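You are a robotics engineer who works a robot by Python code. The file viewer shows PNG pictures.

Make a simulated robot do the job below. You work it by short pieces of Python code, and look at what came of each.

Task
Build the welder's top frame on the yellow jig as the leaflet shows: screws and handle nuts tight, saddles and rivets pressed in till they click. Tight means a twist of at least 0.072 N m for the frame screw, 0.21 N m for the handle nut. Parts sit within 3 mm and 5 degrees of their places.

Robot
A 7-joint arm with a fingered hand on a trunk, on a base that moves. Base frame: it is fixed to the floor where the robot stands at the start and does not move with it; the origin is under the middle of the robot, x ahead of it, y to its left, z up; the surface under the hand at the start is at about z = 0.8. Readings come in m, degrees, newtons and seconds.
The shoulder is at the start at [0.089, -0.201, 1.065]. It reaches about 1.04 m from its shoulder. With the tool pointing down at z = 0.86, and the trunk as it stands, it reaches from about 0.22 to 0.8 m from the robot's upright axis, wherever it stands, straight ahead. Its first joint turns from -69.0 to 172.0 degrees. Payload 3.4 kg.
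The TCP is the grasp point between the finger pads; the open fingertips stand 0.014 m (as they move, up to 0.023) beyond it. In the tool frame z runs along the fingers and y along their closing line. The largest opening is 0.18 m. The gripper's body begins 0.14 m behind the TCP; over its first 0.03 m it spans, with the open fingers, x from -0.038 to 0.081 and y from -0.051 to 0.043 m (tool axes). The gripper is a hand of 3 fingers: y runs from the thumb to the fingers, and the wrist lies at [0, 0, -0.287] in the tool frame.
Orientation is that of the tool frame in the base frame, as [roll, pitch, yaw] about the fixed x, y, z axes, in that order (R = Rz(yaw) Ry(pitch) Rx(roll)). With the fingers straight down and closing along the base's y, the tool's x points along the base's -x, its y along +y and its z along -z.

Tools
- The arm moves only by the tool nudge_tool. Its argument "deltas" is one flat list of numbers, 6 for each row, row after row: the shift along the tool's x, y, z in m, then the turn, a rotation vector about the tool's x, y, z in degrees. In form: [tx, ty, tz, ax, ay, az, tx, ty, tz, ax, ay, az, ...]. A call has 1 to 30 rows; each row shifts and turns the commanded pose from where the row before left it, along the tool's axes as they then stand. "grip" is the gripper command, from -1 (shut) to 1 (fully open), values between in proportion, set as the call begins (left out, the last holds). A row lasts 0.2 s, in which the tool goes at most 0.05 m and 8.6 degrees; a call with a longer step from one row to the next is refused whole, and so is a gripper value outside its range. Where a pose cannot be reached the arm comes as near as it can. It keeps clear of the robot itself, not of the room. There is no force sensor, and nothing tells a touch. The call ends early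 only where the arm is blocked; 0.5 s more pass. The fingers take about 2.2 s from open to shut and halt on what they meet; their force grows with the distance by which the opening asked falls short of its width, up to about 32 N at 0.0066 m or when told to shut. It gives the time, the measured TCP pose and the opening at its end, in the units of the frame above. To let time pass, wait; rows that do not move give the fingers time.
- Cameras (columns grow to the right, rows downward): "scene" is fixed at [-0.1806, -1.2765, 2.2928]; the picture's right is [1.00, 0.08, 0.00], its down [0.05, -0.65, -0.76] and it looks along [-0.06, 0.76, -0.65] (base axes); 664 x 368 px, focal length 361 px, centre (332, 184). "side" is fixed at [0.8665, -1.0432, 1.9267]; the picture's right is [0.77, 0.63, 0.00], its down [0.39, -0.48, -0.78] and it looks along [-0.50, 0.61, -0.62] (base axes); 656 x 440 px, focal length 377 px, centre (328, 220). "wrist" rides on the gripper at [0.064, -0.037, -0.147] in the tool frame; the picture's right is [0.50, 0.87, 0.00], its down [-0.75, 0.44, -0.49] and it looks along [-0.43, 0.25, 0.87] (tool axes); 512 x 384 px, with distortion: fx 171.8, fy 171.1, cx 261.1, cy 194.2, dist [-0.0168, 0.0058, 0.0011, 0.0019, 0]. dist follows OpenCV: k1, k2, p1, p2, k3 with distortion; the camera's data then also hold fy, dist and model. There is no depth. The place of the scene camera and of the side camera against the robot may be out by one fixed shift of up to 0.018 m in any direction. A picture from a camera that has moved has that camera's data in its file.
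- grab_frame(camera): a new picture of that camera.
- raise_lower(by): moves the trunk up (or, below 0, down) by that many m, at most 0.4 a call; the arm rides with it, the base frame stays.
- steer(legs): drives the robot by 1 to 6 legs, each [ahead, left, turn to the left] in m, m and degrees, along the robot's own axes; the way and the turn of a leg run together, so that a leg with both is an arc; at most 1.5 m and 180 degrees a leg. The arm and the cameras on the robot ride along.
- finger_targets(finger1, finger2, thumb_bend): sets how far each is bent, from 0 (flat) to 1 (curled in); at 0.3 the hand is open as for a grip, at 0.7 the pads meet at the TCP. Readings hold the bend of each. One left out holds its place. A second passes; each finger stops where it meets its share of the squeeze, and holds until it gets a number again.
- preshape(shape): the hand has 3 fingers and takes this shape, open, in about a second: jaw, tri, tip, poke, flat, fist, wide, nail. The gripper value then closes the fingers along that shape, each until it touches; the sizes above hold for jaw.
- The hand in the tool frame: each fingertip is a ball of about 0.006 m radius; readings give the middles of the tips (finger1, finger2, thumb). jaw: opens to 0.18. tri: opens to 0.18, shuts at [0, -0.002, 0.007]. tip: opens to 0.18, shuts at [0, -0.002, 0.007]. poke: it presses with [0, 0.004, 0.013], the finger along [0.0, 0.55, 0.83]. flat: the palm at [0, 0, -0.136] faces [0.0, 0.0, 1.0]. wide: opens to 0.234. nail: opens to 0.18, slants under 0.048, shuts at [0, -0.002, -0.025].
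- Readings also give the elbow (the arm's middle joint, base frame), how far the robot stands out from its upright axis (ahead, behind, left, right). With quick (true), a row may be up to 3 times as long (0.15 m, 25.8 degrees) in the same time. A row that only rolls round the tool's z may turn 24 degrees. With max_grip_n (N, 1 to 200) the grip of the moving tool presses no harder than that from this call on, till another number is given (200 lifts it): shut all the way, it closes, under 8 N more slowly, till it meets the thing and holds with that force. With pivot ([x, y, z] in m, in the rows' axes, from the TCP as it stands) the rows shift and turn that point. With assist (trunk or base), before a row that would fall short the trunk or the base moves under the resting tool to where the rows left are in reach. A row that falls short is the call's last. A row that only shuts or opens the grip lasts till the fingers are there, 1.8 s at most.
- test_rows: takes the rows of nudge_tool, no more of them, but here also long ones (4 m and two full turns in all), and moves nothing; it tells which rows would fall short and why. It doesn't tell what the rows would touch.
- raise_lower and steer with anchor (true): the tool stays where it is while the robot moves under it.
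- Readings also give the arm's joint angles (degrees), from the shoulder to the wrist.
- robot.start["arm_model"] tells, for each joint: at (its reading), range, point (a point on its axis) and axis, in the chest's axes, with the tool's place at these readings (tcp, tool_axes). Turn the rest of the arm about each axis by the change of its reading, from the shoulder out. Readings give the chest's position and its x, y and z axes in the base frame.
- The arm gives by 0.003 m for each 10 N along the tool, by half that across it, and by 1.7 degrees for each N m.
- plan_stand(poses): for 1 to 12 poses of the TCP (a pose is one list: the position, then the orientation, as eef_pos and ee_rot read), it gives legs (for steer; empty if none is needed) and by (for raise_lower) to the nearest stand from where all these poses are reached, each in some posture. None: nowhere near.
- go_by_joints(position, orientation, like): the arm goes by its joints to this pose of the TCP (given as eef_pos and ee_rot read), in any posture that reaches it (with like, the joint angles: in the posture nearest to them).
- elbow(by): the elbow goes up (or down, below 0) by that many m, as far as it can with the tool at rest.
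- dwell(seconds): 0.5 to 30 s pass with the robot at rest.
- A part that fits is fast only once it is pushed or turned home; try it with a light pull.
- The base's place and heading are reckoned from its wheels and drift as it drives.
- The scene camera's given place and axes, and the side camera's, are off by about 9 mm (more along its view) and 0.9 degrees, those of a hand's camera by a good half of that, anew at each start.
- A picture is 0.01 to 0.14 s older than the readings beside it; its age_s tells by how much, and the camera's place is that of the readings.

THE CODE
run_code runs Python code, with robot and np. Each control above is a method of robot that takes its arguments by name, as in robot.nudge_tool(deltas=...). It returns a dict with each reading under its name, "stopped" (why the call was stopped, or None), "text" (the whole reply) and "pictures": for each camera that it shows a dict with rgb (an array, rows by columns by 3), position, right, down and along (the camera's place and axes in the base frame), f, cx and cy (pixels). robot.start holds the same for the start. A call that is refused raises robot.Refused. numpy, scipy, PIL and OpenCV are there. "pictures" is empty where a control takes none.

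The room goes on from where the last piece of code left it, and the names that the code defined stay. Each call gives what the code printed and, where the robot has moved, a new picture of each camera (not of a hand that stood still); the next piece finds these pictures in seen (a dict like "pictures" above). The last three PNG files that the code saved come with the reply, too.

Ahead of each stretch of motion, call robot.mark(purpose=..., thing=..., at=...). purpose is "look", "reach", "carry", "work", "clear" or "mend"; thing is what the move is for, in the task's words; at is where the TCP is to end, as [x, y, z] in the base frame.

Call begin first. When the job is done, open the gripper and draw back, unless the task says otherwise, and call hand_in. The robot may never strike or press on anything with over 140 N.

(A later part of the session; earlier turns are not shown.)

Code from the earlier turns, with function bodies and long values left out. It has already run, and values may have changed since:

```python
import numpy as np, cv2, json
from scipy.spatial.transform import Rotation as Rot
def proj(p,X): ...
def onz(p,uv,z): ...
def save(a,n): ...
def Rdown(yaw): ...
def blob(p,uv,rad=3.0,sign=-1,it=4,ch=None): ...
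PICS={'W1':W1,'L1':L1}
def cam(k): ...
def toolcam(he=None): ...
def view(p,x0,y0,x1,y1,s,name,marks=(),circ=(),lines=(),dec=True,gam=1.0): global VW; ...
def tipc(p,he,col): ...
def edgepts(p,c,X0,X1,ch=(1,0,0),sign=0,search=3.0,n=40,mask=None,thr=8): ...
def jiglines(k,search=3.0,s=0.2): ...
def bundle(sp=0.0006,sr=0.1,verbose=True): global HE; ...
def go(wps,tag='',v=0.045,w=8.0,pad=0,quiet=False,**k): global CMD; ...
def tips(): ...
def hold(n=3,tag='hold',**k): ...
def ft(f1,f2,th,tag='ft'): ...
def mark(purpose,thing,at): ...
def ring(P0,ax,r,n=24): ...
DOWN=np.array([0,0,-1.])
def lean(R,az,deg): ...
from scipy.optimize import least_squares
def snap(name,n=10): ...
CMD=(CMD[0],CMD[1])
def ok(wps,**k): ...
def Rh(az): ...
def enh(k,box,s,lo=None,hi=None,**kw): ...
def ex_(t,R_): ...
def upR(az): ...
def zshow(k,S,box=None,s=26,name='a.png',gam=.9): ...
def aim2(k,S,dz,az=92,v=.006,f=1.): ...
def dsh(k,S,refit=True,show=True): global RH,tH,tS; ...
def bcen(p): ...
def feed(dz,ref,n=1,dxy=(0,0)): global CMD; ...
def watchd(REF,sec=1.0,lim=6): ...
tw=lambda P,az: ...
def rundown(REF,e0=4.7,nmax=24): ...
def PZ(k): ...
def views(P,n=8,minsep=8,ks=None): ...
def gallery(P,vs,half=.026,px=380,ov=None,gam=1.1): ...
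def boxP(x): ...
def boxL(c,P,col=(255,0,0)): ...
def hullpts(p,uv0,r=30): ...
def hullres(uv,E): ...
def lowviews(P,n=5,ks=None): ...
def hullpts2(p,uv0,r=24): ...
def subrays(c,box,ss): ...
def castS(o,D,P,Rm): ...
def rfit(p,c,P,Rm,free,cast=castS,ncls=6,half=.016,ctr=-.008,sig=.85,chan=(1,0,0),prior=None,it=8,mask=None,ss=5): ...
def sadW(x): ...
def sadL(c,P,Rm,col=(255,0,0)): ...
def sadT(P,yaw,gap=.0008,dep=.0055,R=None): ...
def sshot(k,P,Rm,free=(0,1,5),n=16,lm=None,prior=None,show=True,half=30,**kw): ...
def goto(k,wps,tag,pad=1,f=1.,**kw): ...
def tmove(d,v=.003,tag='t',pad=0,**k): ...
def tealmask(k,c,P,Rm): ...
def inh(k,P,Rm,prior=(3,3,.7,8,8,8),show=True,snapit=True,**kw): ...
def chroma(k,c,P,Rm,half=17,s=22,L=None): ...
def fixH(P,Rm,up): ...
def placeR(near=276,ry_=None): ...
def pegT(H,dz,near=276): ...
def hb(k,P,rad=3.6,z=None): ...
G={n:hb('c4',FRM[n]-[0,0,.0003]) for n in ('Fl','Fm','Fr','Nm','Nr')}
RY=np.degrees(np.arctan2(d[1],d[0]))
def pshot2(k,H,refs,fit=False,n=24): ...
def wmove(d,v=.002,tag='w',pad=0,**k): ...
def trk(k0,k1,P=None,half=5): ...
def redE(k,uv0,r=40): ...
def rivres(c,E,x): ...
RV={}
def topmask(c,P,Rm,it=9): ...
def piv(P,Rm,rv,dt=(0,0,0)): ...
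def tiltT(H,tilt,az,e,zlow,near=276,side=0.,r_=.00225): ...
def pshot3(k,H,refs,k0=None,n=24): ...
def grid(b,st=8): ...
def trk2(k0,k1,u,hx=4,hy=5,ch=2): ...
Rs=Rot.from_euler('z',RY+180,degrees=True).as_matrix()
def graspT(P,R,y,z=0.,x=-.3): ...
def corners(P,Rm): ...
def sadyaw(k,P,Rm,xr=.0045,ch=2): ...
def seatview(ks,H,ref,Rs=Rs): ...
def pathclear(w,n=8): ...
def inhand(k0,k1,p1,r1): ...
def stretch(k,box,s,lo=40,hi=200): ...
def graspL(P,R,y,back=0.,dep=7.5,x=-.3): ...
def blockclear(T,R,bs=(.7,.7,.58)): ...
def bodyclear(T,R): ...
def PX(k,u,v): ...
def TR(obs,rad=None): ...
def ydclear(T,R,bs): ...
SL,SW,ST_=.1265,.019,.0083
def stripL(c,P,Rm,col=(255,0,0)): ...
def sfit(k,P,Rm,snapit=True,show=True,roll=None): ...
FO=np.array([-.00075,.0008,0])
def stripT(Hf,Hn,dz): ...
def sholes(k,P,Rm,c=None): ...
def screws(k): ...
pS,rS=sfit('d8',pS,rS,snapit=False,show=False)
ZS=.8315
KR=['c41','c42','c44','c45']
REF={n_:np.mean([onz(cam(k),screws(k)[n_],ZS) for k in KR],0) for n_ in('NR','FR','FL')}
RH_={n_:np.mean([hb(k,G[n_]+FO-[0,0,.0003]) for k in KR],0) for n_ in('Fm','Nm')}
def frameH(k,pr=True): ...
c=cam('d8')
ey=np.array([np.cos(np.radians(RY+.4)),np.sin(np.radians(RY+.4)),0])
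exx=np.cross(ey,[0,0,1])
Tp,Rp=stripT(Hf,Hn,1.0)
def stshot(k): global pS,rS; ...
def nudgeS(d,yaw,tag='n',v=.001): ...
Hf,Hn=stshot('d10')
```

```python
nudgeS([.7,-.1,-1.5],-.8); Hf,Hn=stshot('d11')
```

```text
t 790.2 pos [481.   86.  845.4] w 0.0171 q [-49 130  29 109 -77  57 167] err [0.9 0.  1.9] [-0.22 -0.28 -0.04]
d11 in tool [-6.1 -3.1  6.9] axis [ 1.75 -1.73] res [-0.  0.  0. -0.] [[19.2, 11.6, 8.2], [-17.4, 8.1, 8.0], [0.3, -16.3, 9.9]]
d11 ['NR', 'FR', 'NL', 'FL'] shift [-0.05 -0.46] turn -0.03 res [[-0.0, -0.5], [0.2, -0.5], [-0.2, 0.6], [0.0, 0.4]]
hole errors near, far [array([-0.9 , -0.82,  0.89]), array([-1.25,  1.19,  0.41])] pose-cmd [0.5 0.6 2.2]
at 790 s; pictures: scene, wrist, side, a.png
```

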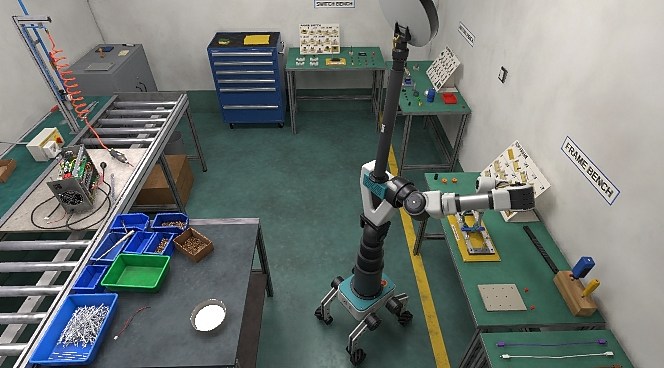

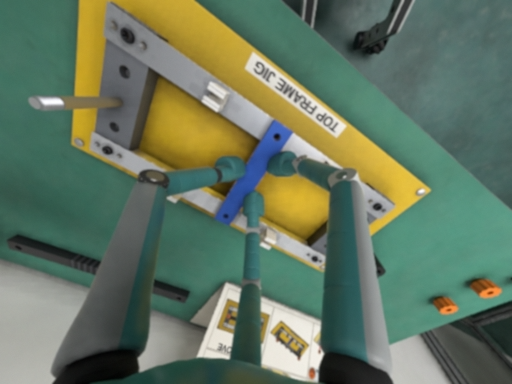

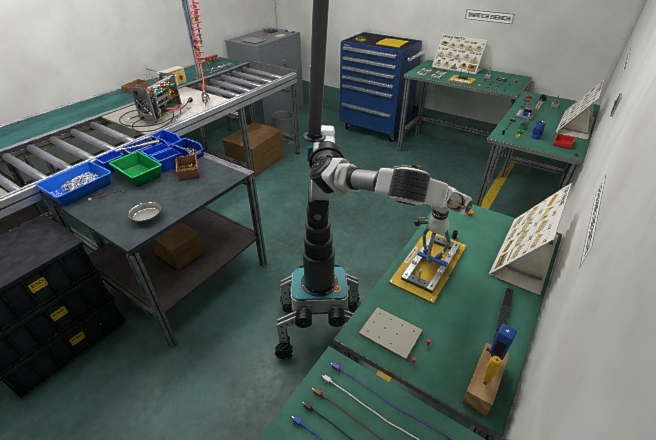

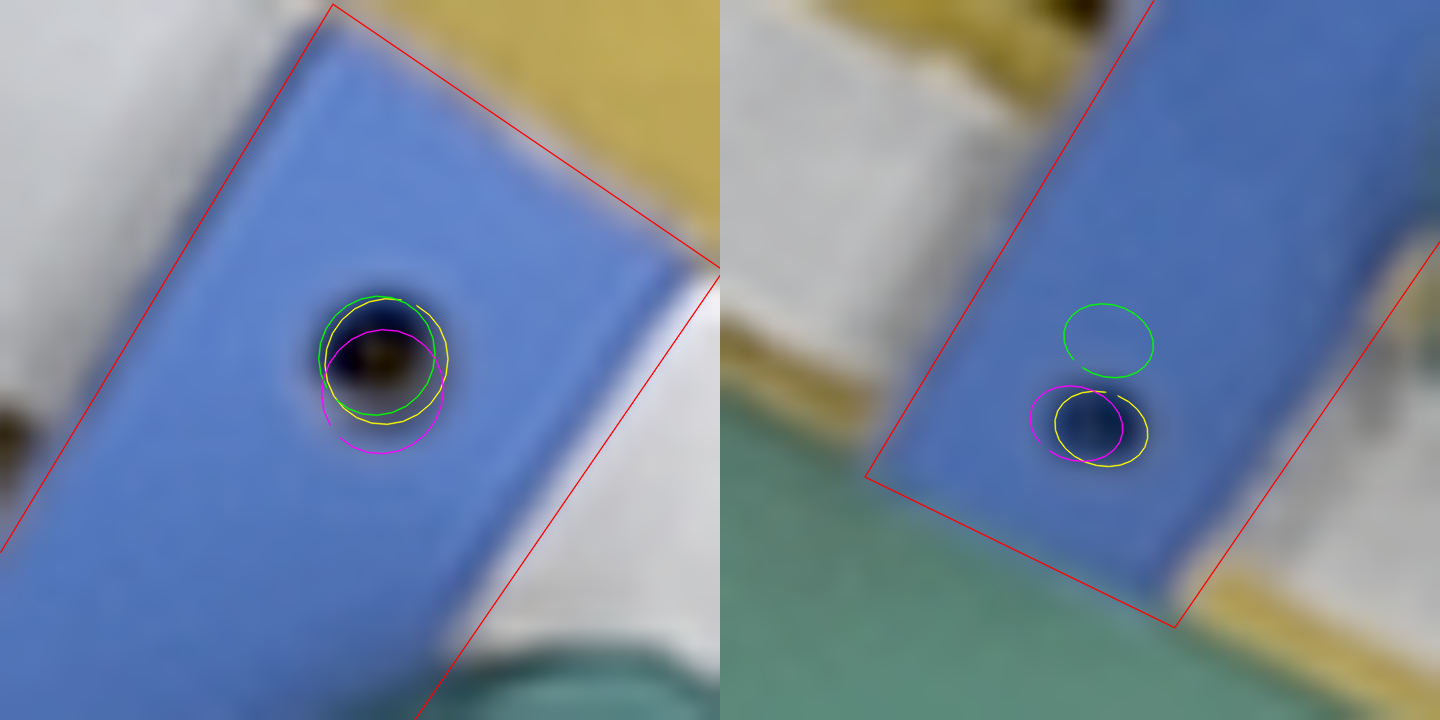

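```python
def sholes(k,P,Rm,c=None):
    c=cam(k) if c is None else c; out=[]
    for s in(-1,1):
        X=P+Rm[:,0]*s*.052; uv=proj(c,X); r_=1.3*np.linalg.norm(proj(c,X+Rm[:,1]*.0027)-uv)+1.0
        a=blob(PICS[k],uv,r_,-1,ch=[-1,0,1])-[.35,.1]; b=blob(PICS[k],uv,r_,-1,ch=[.2,.4,.4]); d=X-c['position']
        out.append(b if abs(d@Rm[:,2])/np.linalg.norm(d)<.84 else a)
    return out
SL,SW=.1245,.0192
nudgeS([.9,.3,1.4],0); Hf,Hn=stshot('d12')
```

```text
t 791.1 pos [481.6  86.7 847. ] w 0.0171 q [-48 130  29 109 -77  57 167] err [0.6 0.4 2.1] [-0.22 -0.28 -0.14]
d12 in tool [-6.3 -3.4  7. ] axis [ 1.71 -2.02] res [ 0. -0. -0.  0.] [[19.2, 11.6, 8.2], [-18.5, 8.3, 9.6], [0.3, -16.3, 9.9]]
d12 ['NR', 'FR', 'NL', 'FL'] shift [-0.02 -0.47] turn -0.03 res [[-0.0, -0.5], [0.1, -0.4], [-0.1, 0.5], [-0.0, 0.4]]
hole errors near, far [array([ 0.52, -0.81,  1.5 ]), array([0.17, 1.1 , 0.57])] pose-cmd [0.8 0.6 1.3]
at 791 s; pictures: scene, wrist, side, a.png
```

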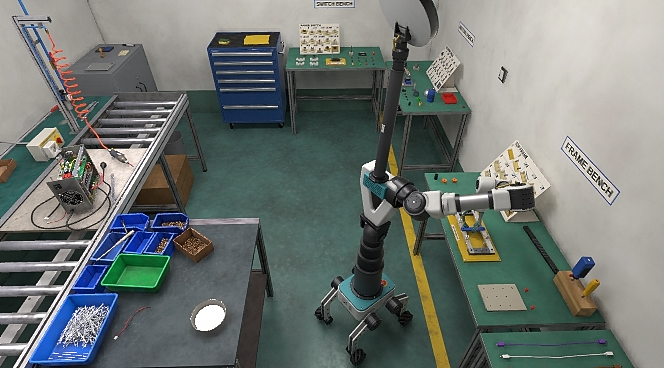

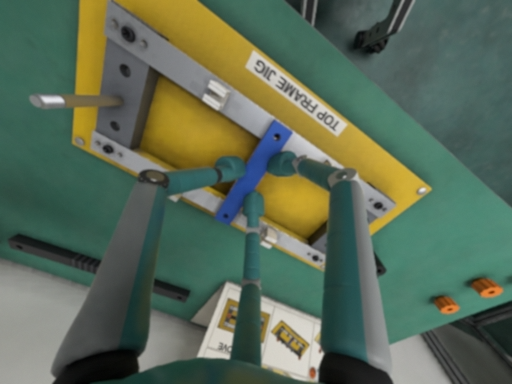

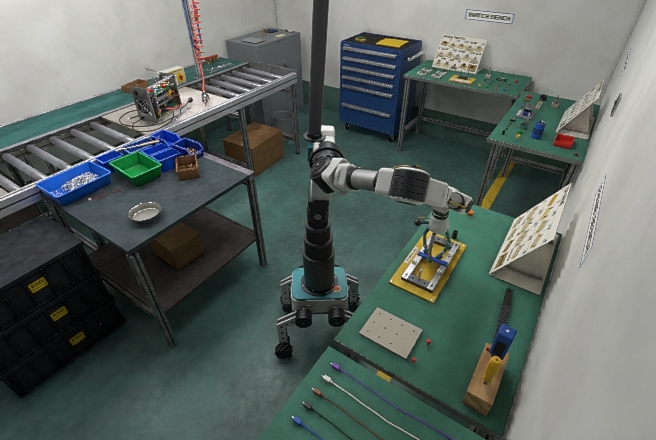

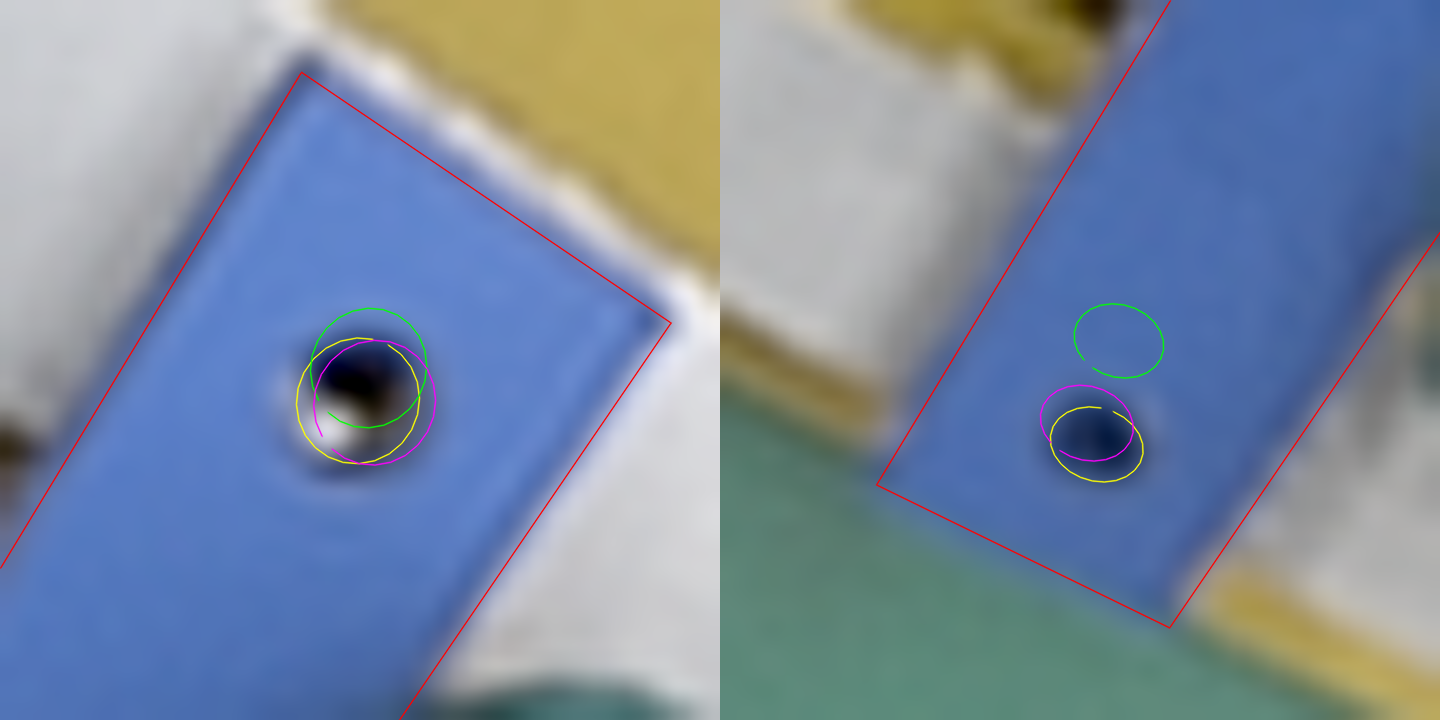

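```python
C=CMD[0]+CMD[1]@pS; Q=Rot.from_euler('z',-1.05,degrees=True).as_matrix(); T1=C+Q@(CMD[0]-C)+[-.0002,0,0]; R1=Q@CMD[1]
mark('carry','blue strip',T1-[0,0,.002]); go([(T1,R1,.001,.6),(T1,R1),(T1+[-.0003,0,-.002],R1,.0007)],'set',pad=1); Hf,Hn=stshot('d13')
```

```text
t 792.6 pos [481.7  86.7 845.5] w 0.0171 q [-49 130  30 109 -77  58 168] err [1.1 0.3 2.6] [-0.23 -0.28  0.11]
d13 in tool [-6.4 -3.4  6.9] axis [ 1.7  -1.85] res [-0.  0.  0. -0.] [[19.2, 11.6, 8.2], [-18.7, 9.1, 8.7], [0.3, -16.3, 9.9]]
d13 ['NR', 'FR', 'NL', 'FL'] shift [-0.11 -0.36] turn 0.02 res [[0.1, -0.5], [0.1, -0.5], [-0.1, 0.7], [-0.0, 0.3]]
hole errors near, far [array([0.06, 0.84, 1.03]), array([-0.07,  0.85,  0.17])] pose-cmd [0.7 1.3 2.8]
at 793 s; pictures: scene, wrist, side, a.png
```

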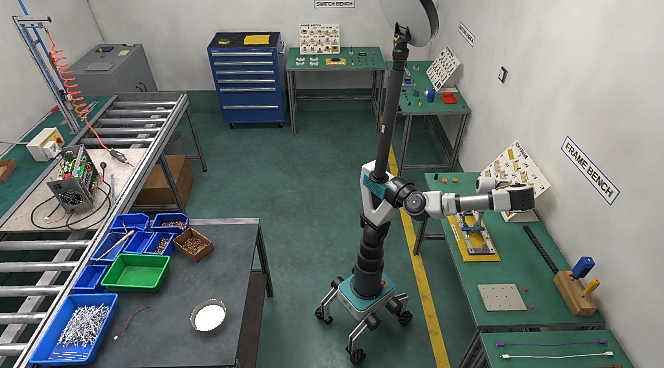

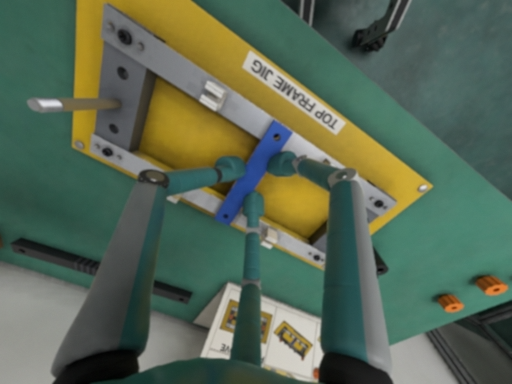

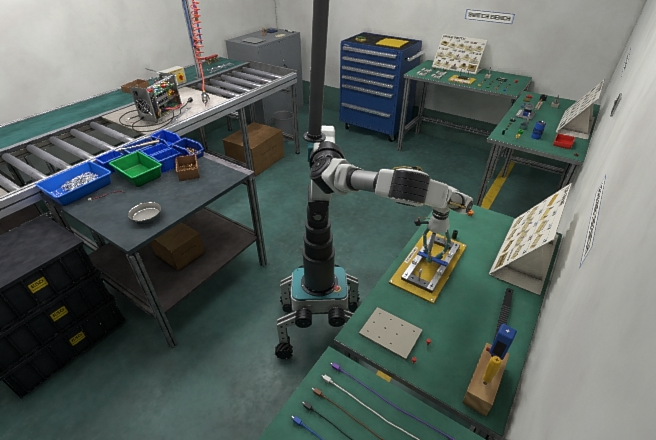

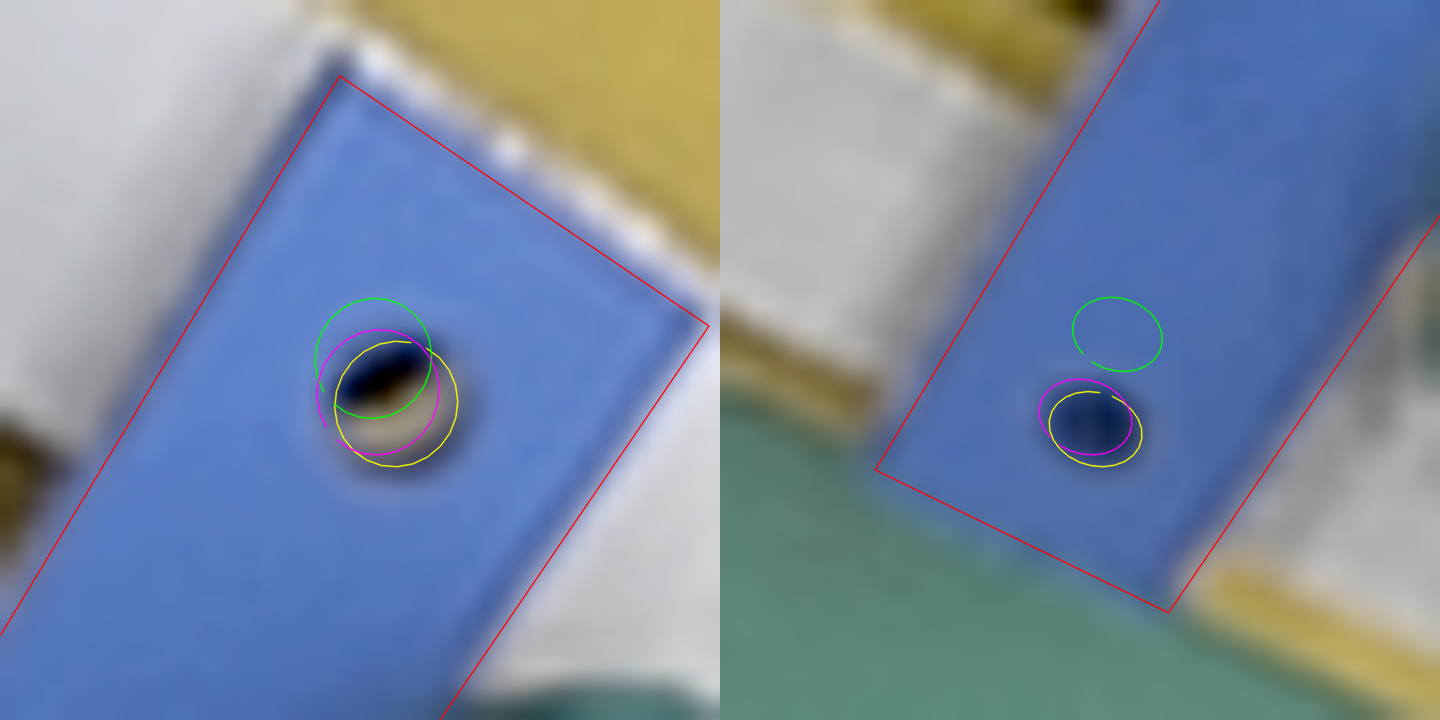

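```python
mark('clear','blue strip',CMD[0]); ft(.605,.605,.605); hold(2)
def strest(k,snapit=True,Hs=None):
    if snapit: snap(k,20)
    jiglines(k); bundle(verbose=False); Hf,Hn=frameH(k); c=cam(k); e=Hf-Hn; Rw=Rot.from_euler('z',np.arctan2(e[1],e[0])).as_matrix()
    P=(Hf+Hn)/2+[0,0,ST_]
    for i in range(2):
        A=[onz(c,u,P[2]) for u in sholes(k,P,Rw)]; P=(A[0]+A[1])/2; e=A[1]-A[0]; Rw=Rot.from_euler('z',np.arctan2(e[1],e[0])).as_matrix()
    print('strip holes minus rail holes: near',np.round((A[0]-Hn)[:2]*1e3,2),'far',np.round((A[1]-Hf)[:2]*1e3,2),'spacing %.1f'%(np.linalg.norm(e)*1e3)); ims=[]
    for H in(Hn,Hf):
        u=proj(c,H+[0,0,.004]); bx=(int(u[0])-18,int(u[1])-18,int(u[0])+18,int(u[1])+18)
        ims.append(view(PICS[k],*bx,20,None,gam=.7,lines=stripL(c,P,Rw)+[(proj(c,ring(H,DOWN,.0027)),(0,255,0)),(proj(c,ring(H+[0,0,ST_],DOWN,.0027)),(255,0,255))]))
    save(np.hstack(ims),'a.png'); return Hf,Hn,A
Hf,Hn,SA=strest('d14')
```

```text
t 793.7 None w 0.0361 bend [0.6, 0.6, 0.6] tips [[25.0, 14.6, 7.6], [-24.7, 14.0, 7.3], [-0.3, -28.7, 7.2]] err [0.2 2.2 0.4]
t 794.2 w 0.0361 tips [[25.0, 14.6, 7.6], [-24.7, 14.0, 7.3], [-0.3, -28.7, 7.2]] err [0.2 2.3 0.5]
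d14 ['NR', 'FR', 'NL', 'FL'] shift [-0.1  -0.27] turn -0.00 res [[0.1, -0.4], [0.0, -0.3], [-0.1, 0.4], [0.0, 0.3]]
strip holes minus rail holes: near [0.09 0.33] far [0.04 0.44] spacing 104.1
at 794 s; pictures: scene, wrist, side, a.png
```

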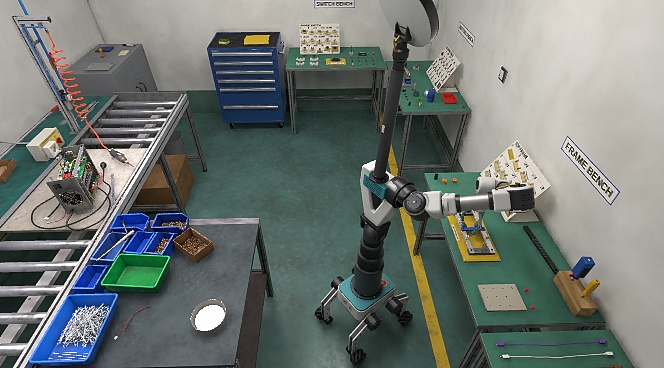

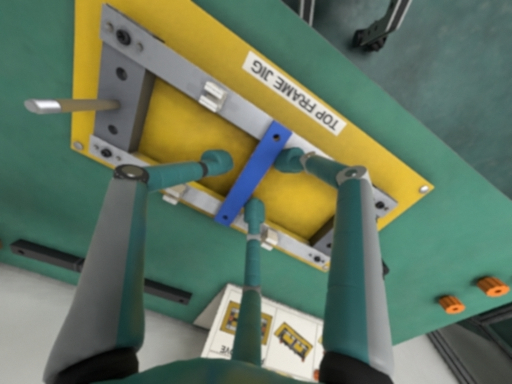

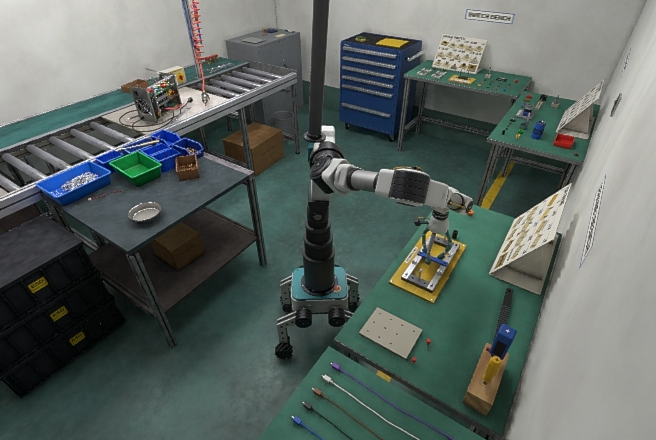

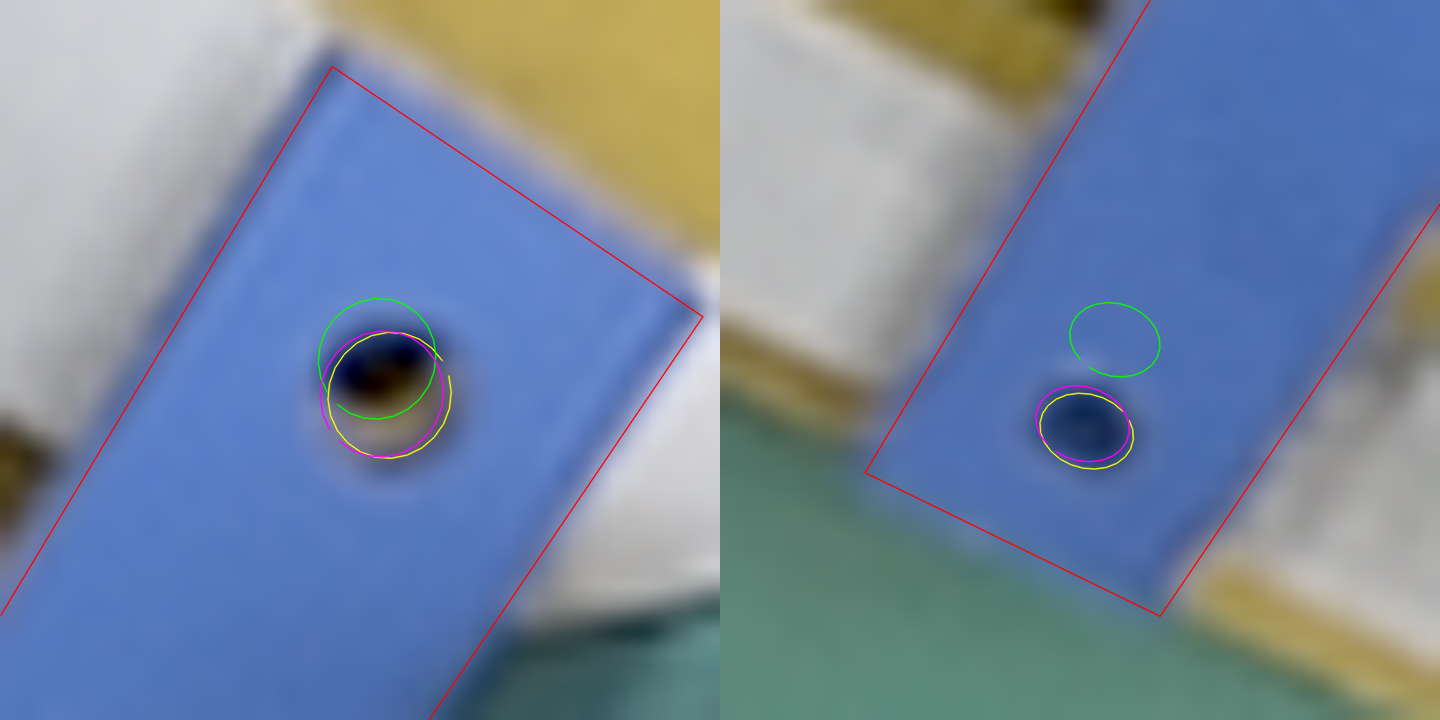

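```python
print(RV)
def rivL(c,P,up=np.array([0,0,1.]),col=(0,255,255),hr=.00675,hh=.008,pr=.00225,L=.0222):
    o=[(proj(c,ring(P,up,hr)),col),(proj(c,ring(P-up*hh,up,hr)),(255,255,0)),(proj(c,ring(P-up*L,up,pr)),(0,255,0))]; return o
ims=[]
for k,n_ in [('c0','q'),('c3','q'),('c26','q'),('c35','p'),('d1','p'),('d7','p'),('d1','q'),('c0','p')]:
    P=np.array([.6575,-.3519,.823]) if n_=='q' else np.array([.6604,-.2615,.823]); c=cam(k); u=proj(c,P-[0,0,.009]); h=int(.02*171/np.linalg.norm(P-c['position'])*1.3)+3
    x0,y0=int(np.clip(u[0]-h,0,512-2*h)),int(np.clip(u[1]-h,0,384-2*h)); ims.append(cv2.resize(view(PICS[k],x0,y0,x0+2*h,y0+2*h,480/(2*h),None,gam=.7,lines=rivL(c,P)),(480,480)))
save(np.vstack([np.hstack(ims[:4]),np.hstack(ims[4:])]),'a.png')
```

```text
{'p': array([ 660.35040876, -261.54248009,  823.40231156,   13.35810206,
          8.44258149,    4.51396226,   22.45925862]), 'q': array([ 657.44658145, -351.91327071,  822.80991929,   13.61650891,
          7.8080841 ,    4.57975551,   21.98314175])}
at 794 s; pictures: a.png
```

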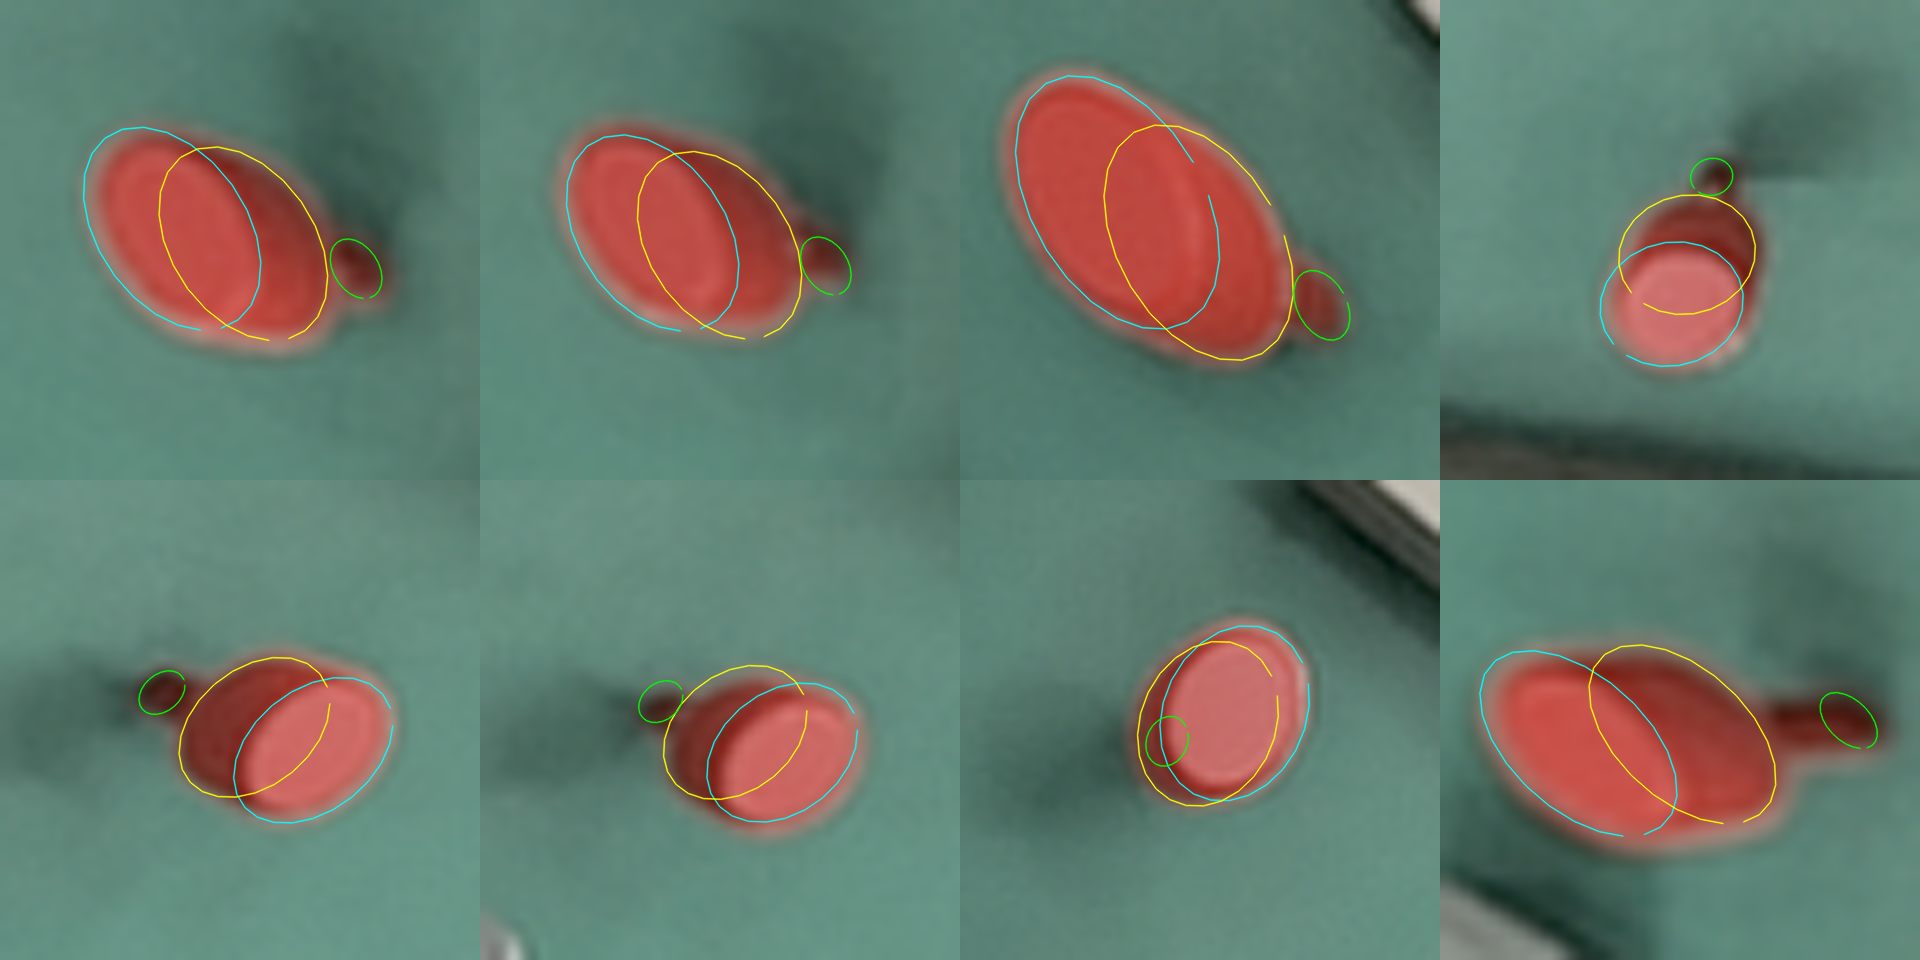

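```python
def RR(yaw,L=8): return lean(Rdown(yaw),yaw+30,L)
def rivT(P,R,back=0.,dep=2.4): return P-[0,0,dep*1e-3]-R@np.array([0,0,7.5e-3])+[0,0,back*1e-3],R
Pp=np.array([.6604,-.2622,.8232]); Rg=RR(240); Tp,_=rivT(Pp,Rg,20)
T0=CMD[0]+[0,.0015,.012]
w=[(T0,CMD[1],.006),(T0+[.005,0,.025],CMD[1],.02),(np.array([.59,-.02,.897]),RR(210,4)),(Tp+[-.012,.04,.022],RR(238)),(Tp-[.0005,.0012,.003],Rg,.022)]
print(ok(w),pathclear(w))
mark('clear','blue strip',w[1][0]); go(w[:2],'up',quiet=True)
mark('reach','red rivet',w[-1][0]); ft(.655,.655,.655); go(w[2:],'top',pad=1)
def rstand(k,P,n=16,snapit=True):
    if snapit: snap(k,n)
    c=cam(k); E=redE(k,proj(c,P-[0,0,.003]),30); x0=np.r_[P*1e3,13.5,8.,4.5,22.2]
    r=least_squares(lambda d:rivres(c,E,x0+np.r_[d,0,0,0,0,0]),[0,0.],loss='cauchy',f_scale=.3); P=P+np.r_[r.x,0]*1e-3; T,R=PZ(k)
    print(k,'top',np.round(P*1e3,1),'res',np.round(np.percentile(r.fun,[10,50,90]),2),'in tool',np.round(R.T@(P-T)*1e3,1),'pose-cmd',np.round((T-CMD[0])*1e3,1),tips())
    u=proj(c,P); box=(int(u[0])-26,int(u[1])-26,int(u[0])+26,int(u[1])+26)
    save(np.hstack([view(PICS[k],*box,16,None,gam=.8,lines=rivL(c,P),circ=tipc(PICS[k],None,(255,0,255))),view(PICS[k],*box,16,None,gam=.8)]),'a.png'); return P
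Pp=rstand('e0',Pp)
```

```text
True 63.8
t 796.7 None w 0.0158 bend [0.65, 0.65, 0.65] tips [[15.5, 8.7, 7.6], [-15.8, 9.4, 6.9], [0.2, -17.3, 6.3]] err [-0.1  0.9  1.3]
t 800.1 pos [ 660.3 -261.6  847. ] w 0.0158 q [ -28   69   45   80 -103   96   49] err [0.4 2.8 1.8] [-0.19  0.05 -0.14]
e0 top [ 660.4 -262.   823.2] res [-0.73 -0.18 -0.01] in tool [ 2.  -1.7 24. ] pose-cmd [0.1 1.7 2.1] [[15.5, 8.7, 7.6], [-15.8, 9.4, 6.9], [0.2, -17.3, 6.3]]
at 800 s; pictures: scene, wrist, side, a.png
```

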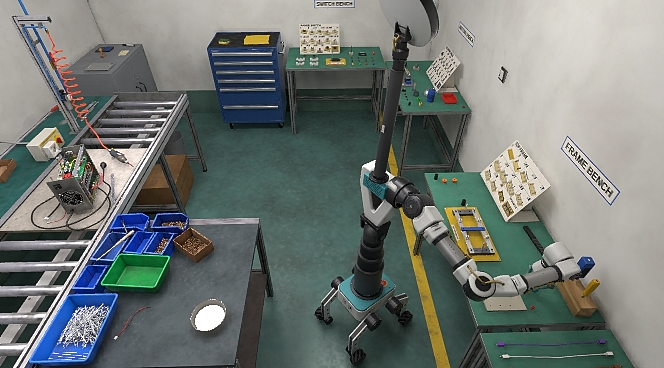

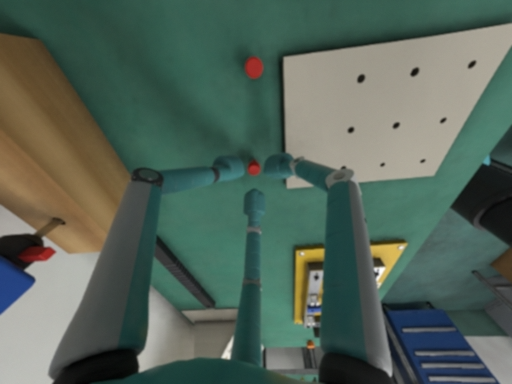

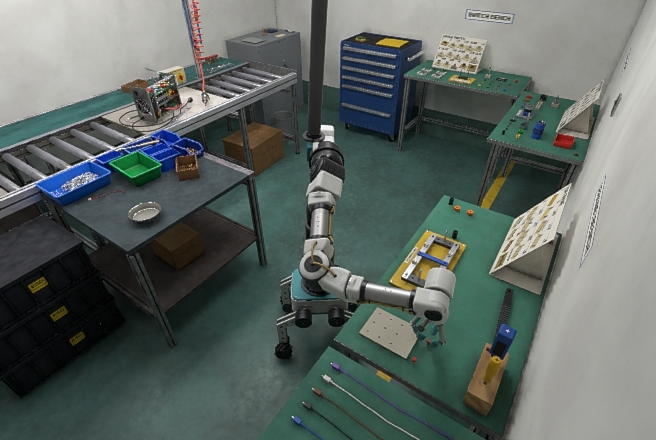

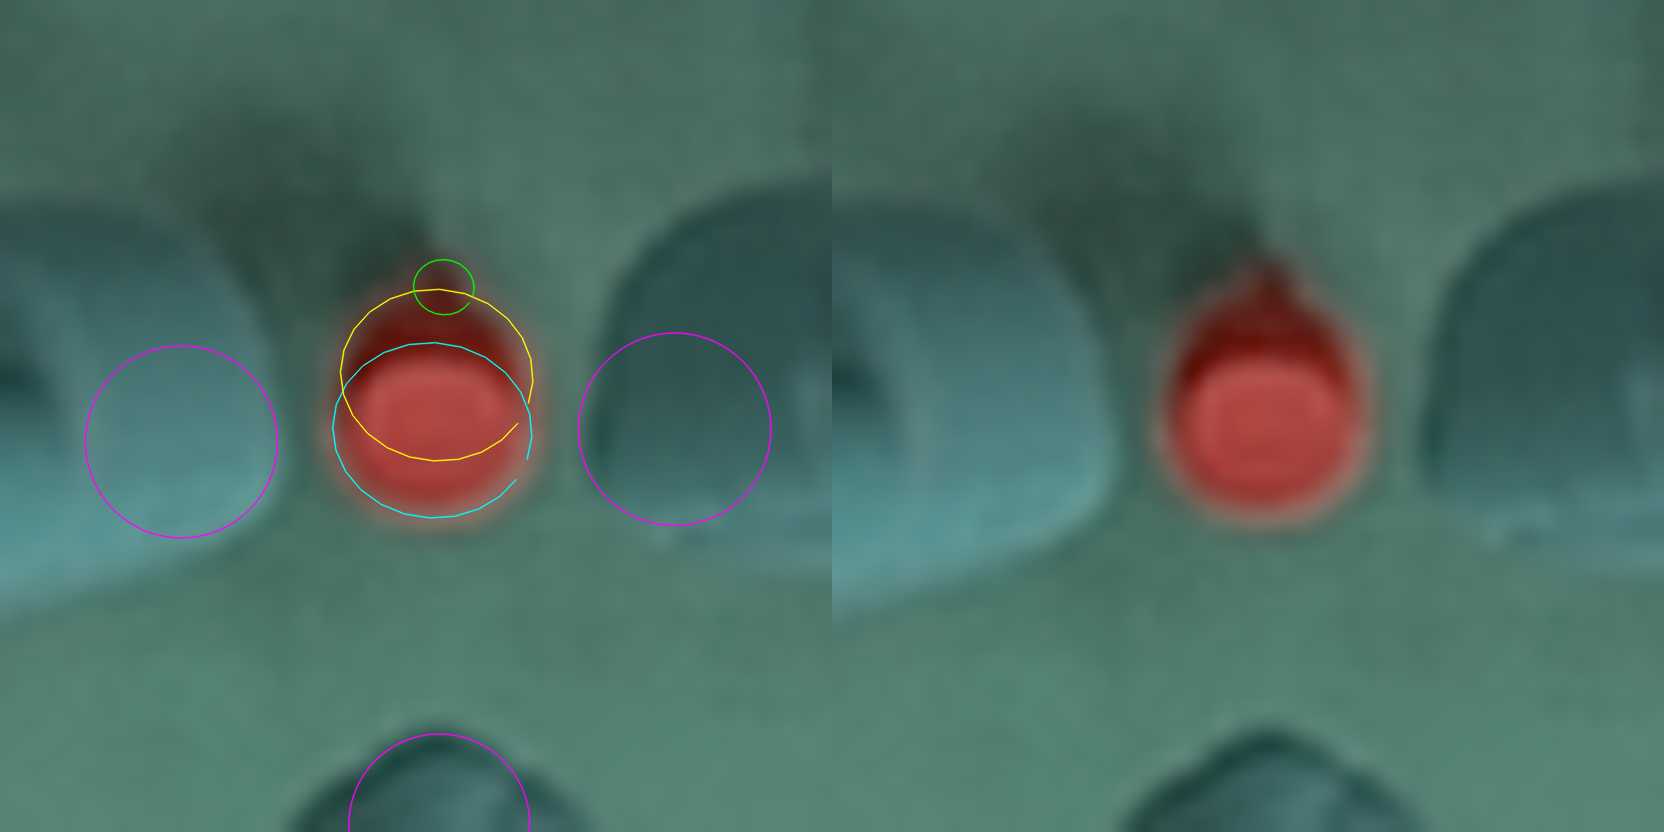

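```python
w=[rivT(Pp,Rg,6)+(.008,),rivT(Pp,Rg,0)+(.003,)]
mark('reach','red rivet',w[-1][0]); goto('e0',w,'down',pad=1,max_grip_n=8)
Pp2=rstand('e1',Pp); T,R=PZ('e1'); print(np.round(R.T@(Pp2-[0,0,.0024]-T)*1e3,1))
```

```text
t 801.5 pos [ 660.8 -262.9  829.5] w 0.0158 q [ -27   68   43   80 -103   94   48] err [0.5 1.9 3.4] [-0.23  0.02 -0.31]
e1 top [ 660.3 -261.5  823.2] res [-0.89 -0.12  0.13] in tool [-0.5  0.6  6.4] pose-cmd [0.2 1.7 3.3] [[15.5, 8.7, 7.6], [-15.8, 9.4, 6.9], [0.2, -17.3, 6.3]]
[-0.2  0.4  8.7]
at 802 s; pictures: scene, wrist, side, a.png
```

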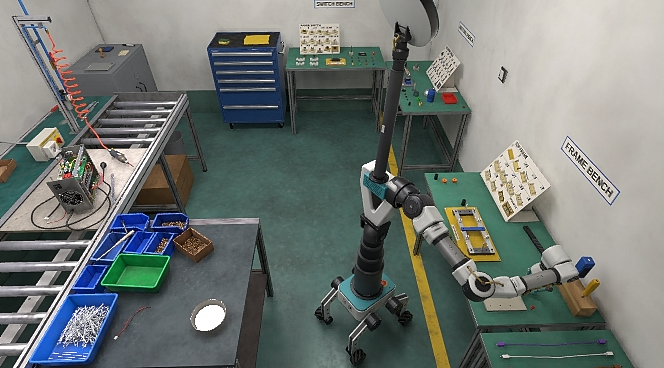

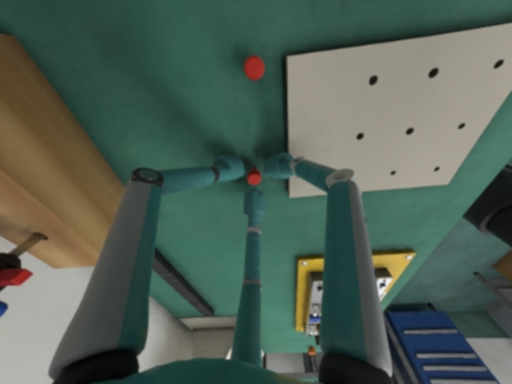

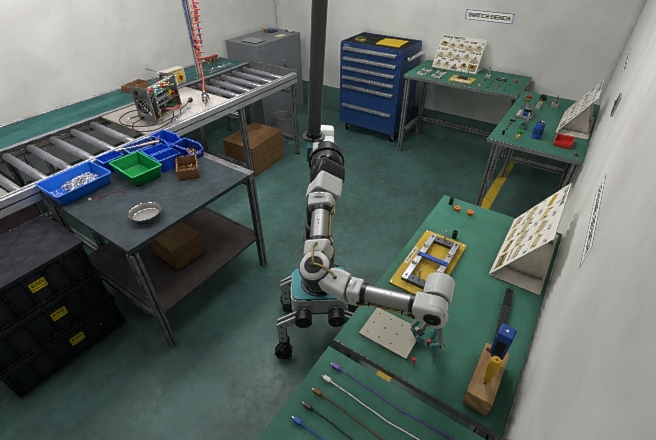

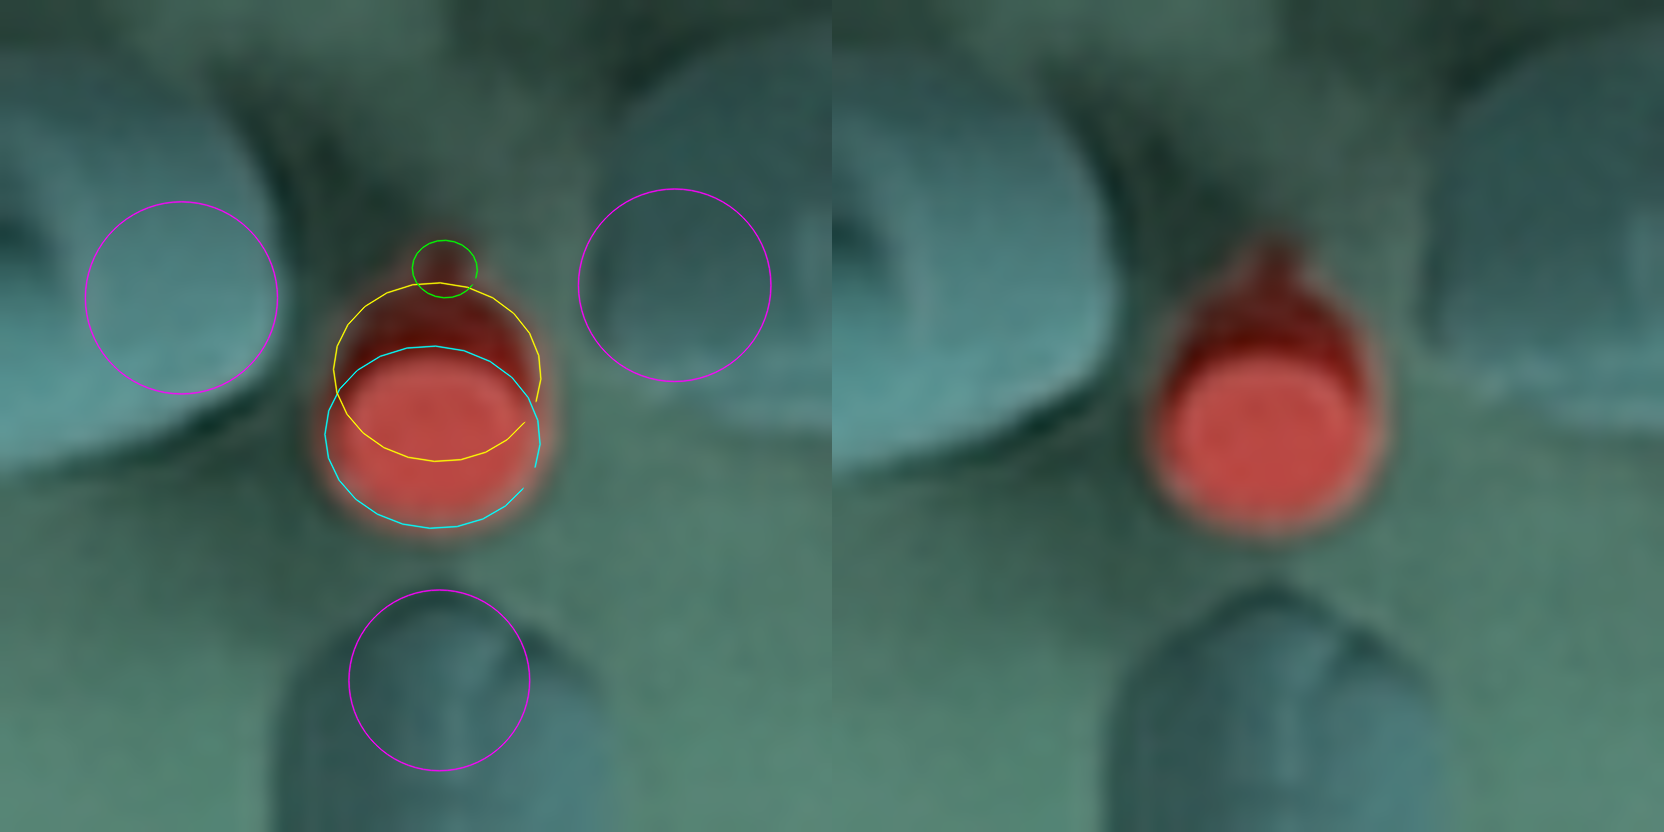

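```python
wmove([0,0,-1.9],v=.002,pad=1,quiet=True)
Pp3=rstand('e2',Pp2); T,R=PZ('e2'); pR0=R.T@(Pp3-T); uR0=R.T@np.array([0,0,1.])
ft(.688,.688,.688); hold(2); snap('e3',20); c=toolcam()
u=proj(c,pR0); box=(int(u[0])-22,int(u[1])-24,int(u[0])+22,int(u[1])+20)
save(np.hstack([view(PICS[k],*box,20,None,gam=.7,lines=rivL(c,pR0,uR0)) for k in('e2','e3')]),'a.png')
```

```text
e2 top [ 660.6 -261.1  823.2] res [-0.71 -0.11  0.12] in tool [-1.1  0.6  5.1] pose-cmd [0.3 1.7 3.9] [[15.5, 8.7, 7.6], [-15.8, 9.4, 6.9], [0.2, -17.3, 6.3]]
t 804.0 None w 0.0049 bend [0.67, 0.67, 0.68] tips [[9.8, 6.0, 8.5], [-9.1, 5.8, 7.9], [-0.3, -11.7, 7.8]] err [0.8 1.7 3.9]
t 804.5 w 0.0049 tips [[9.8, 6.0, 8.5], [-9.1, 5.8, 7.9], [-0.3, -11.7, 7.8]] err [-1.1  1.4  3. ]
at 805 s; pictures: scene, wrist, side, a.png
```

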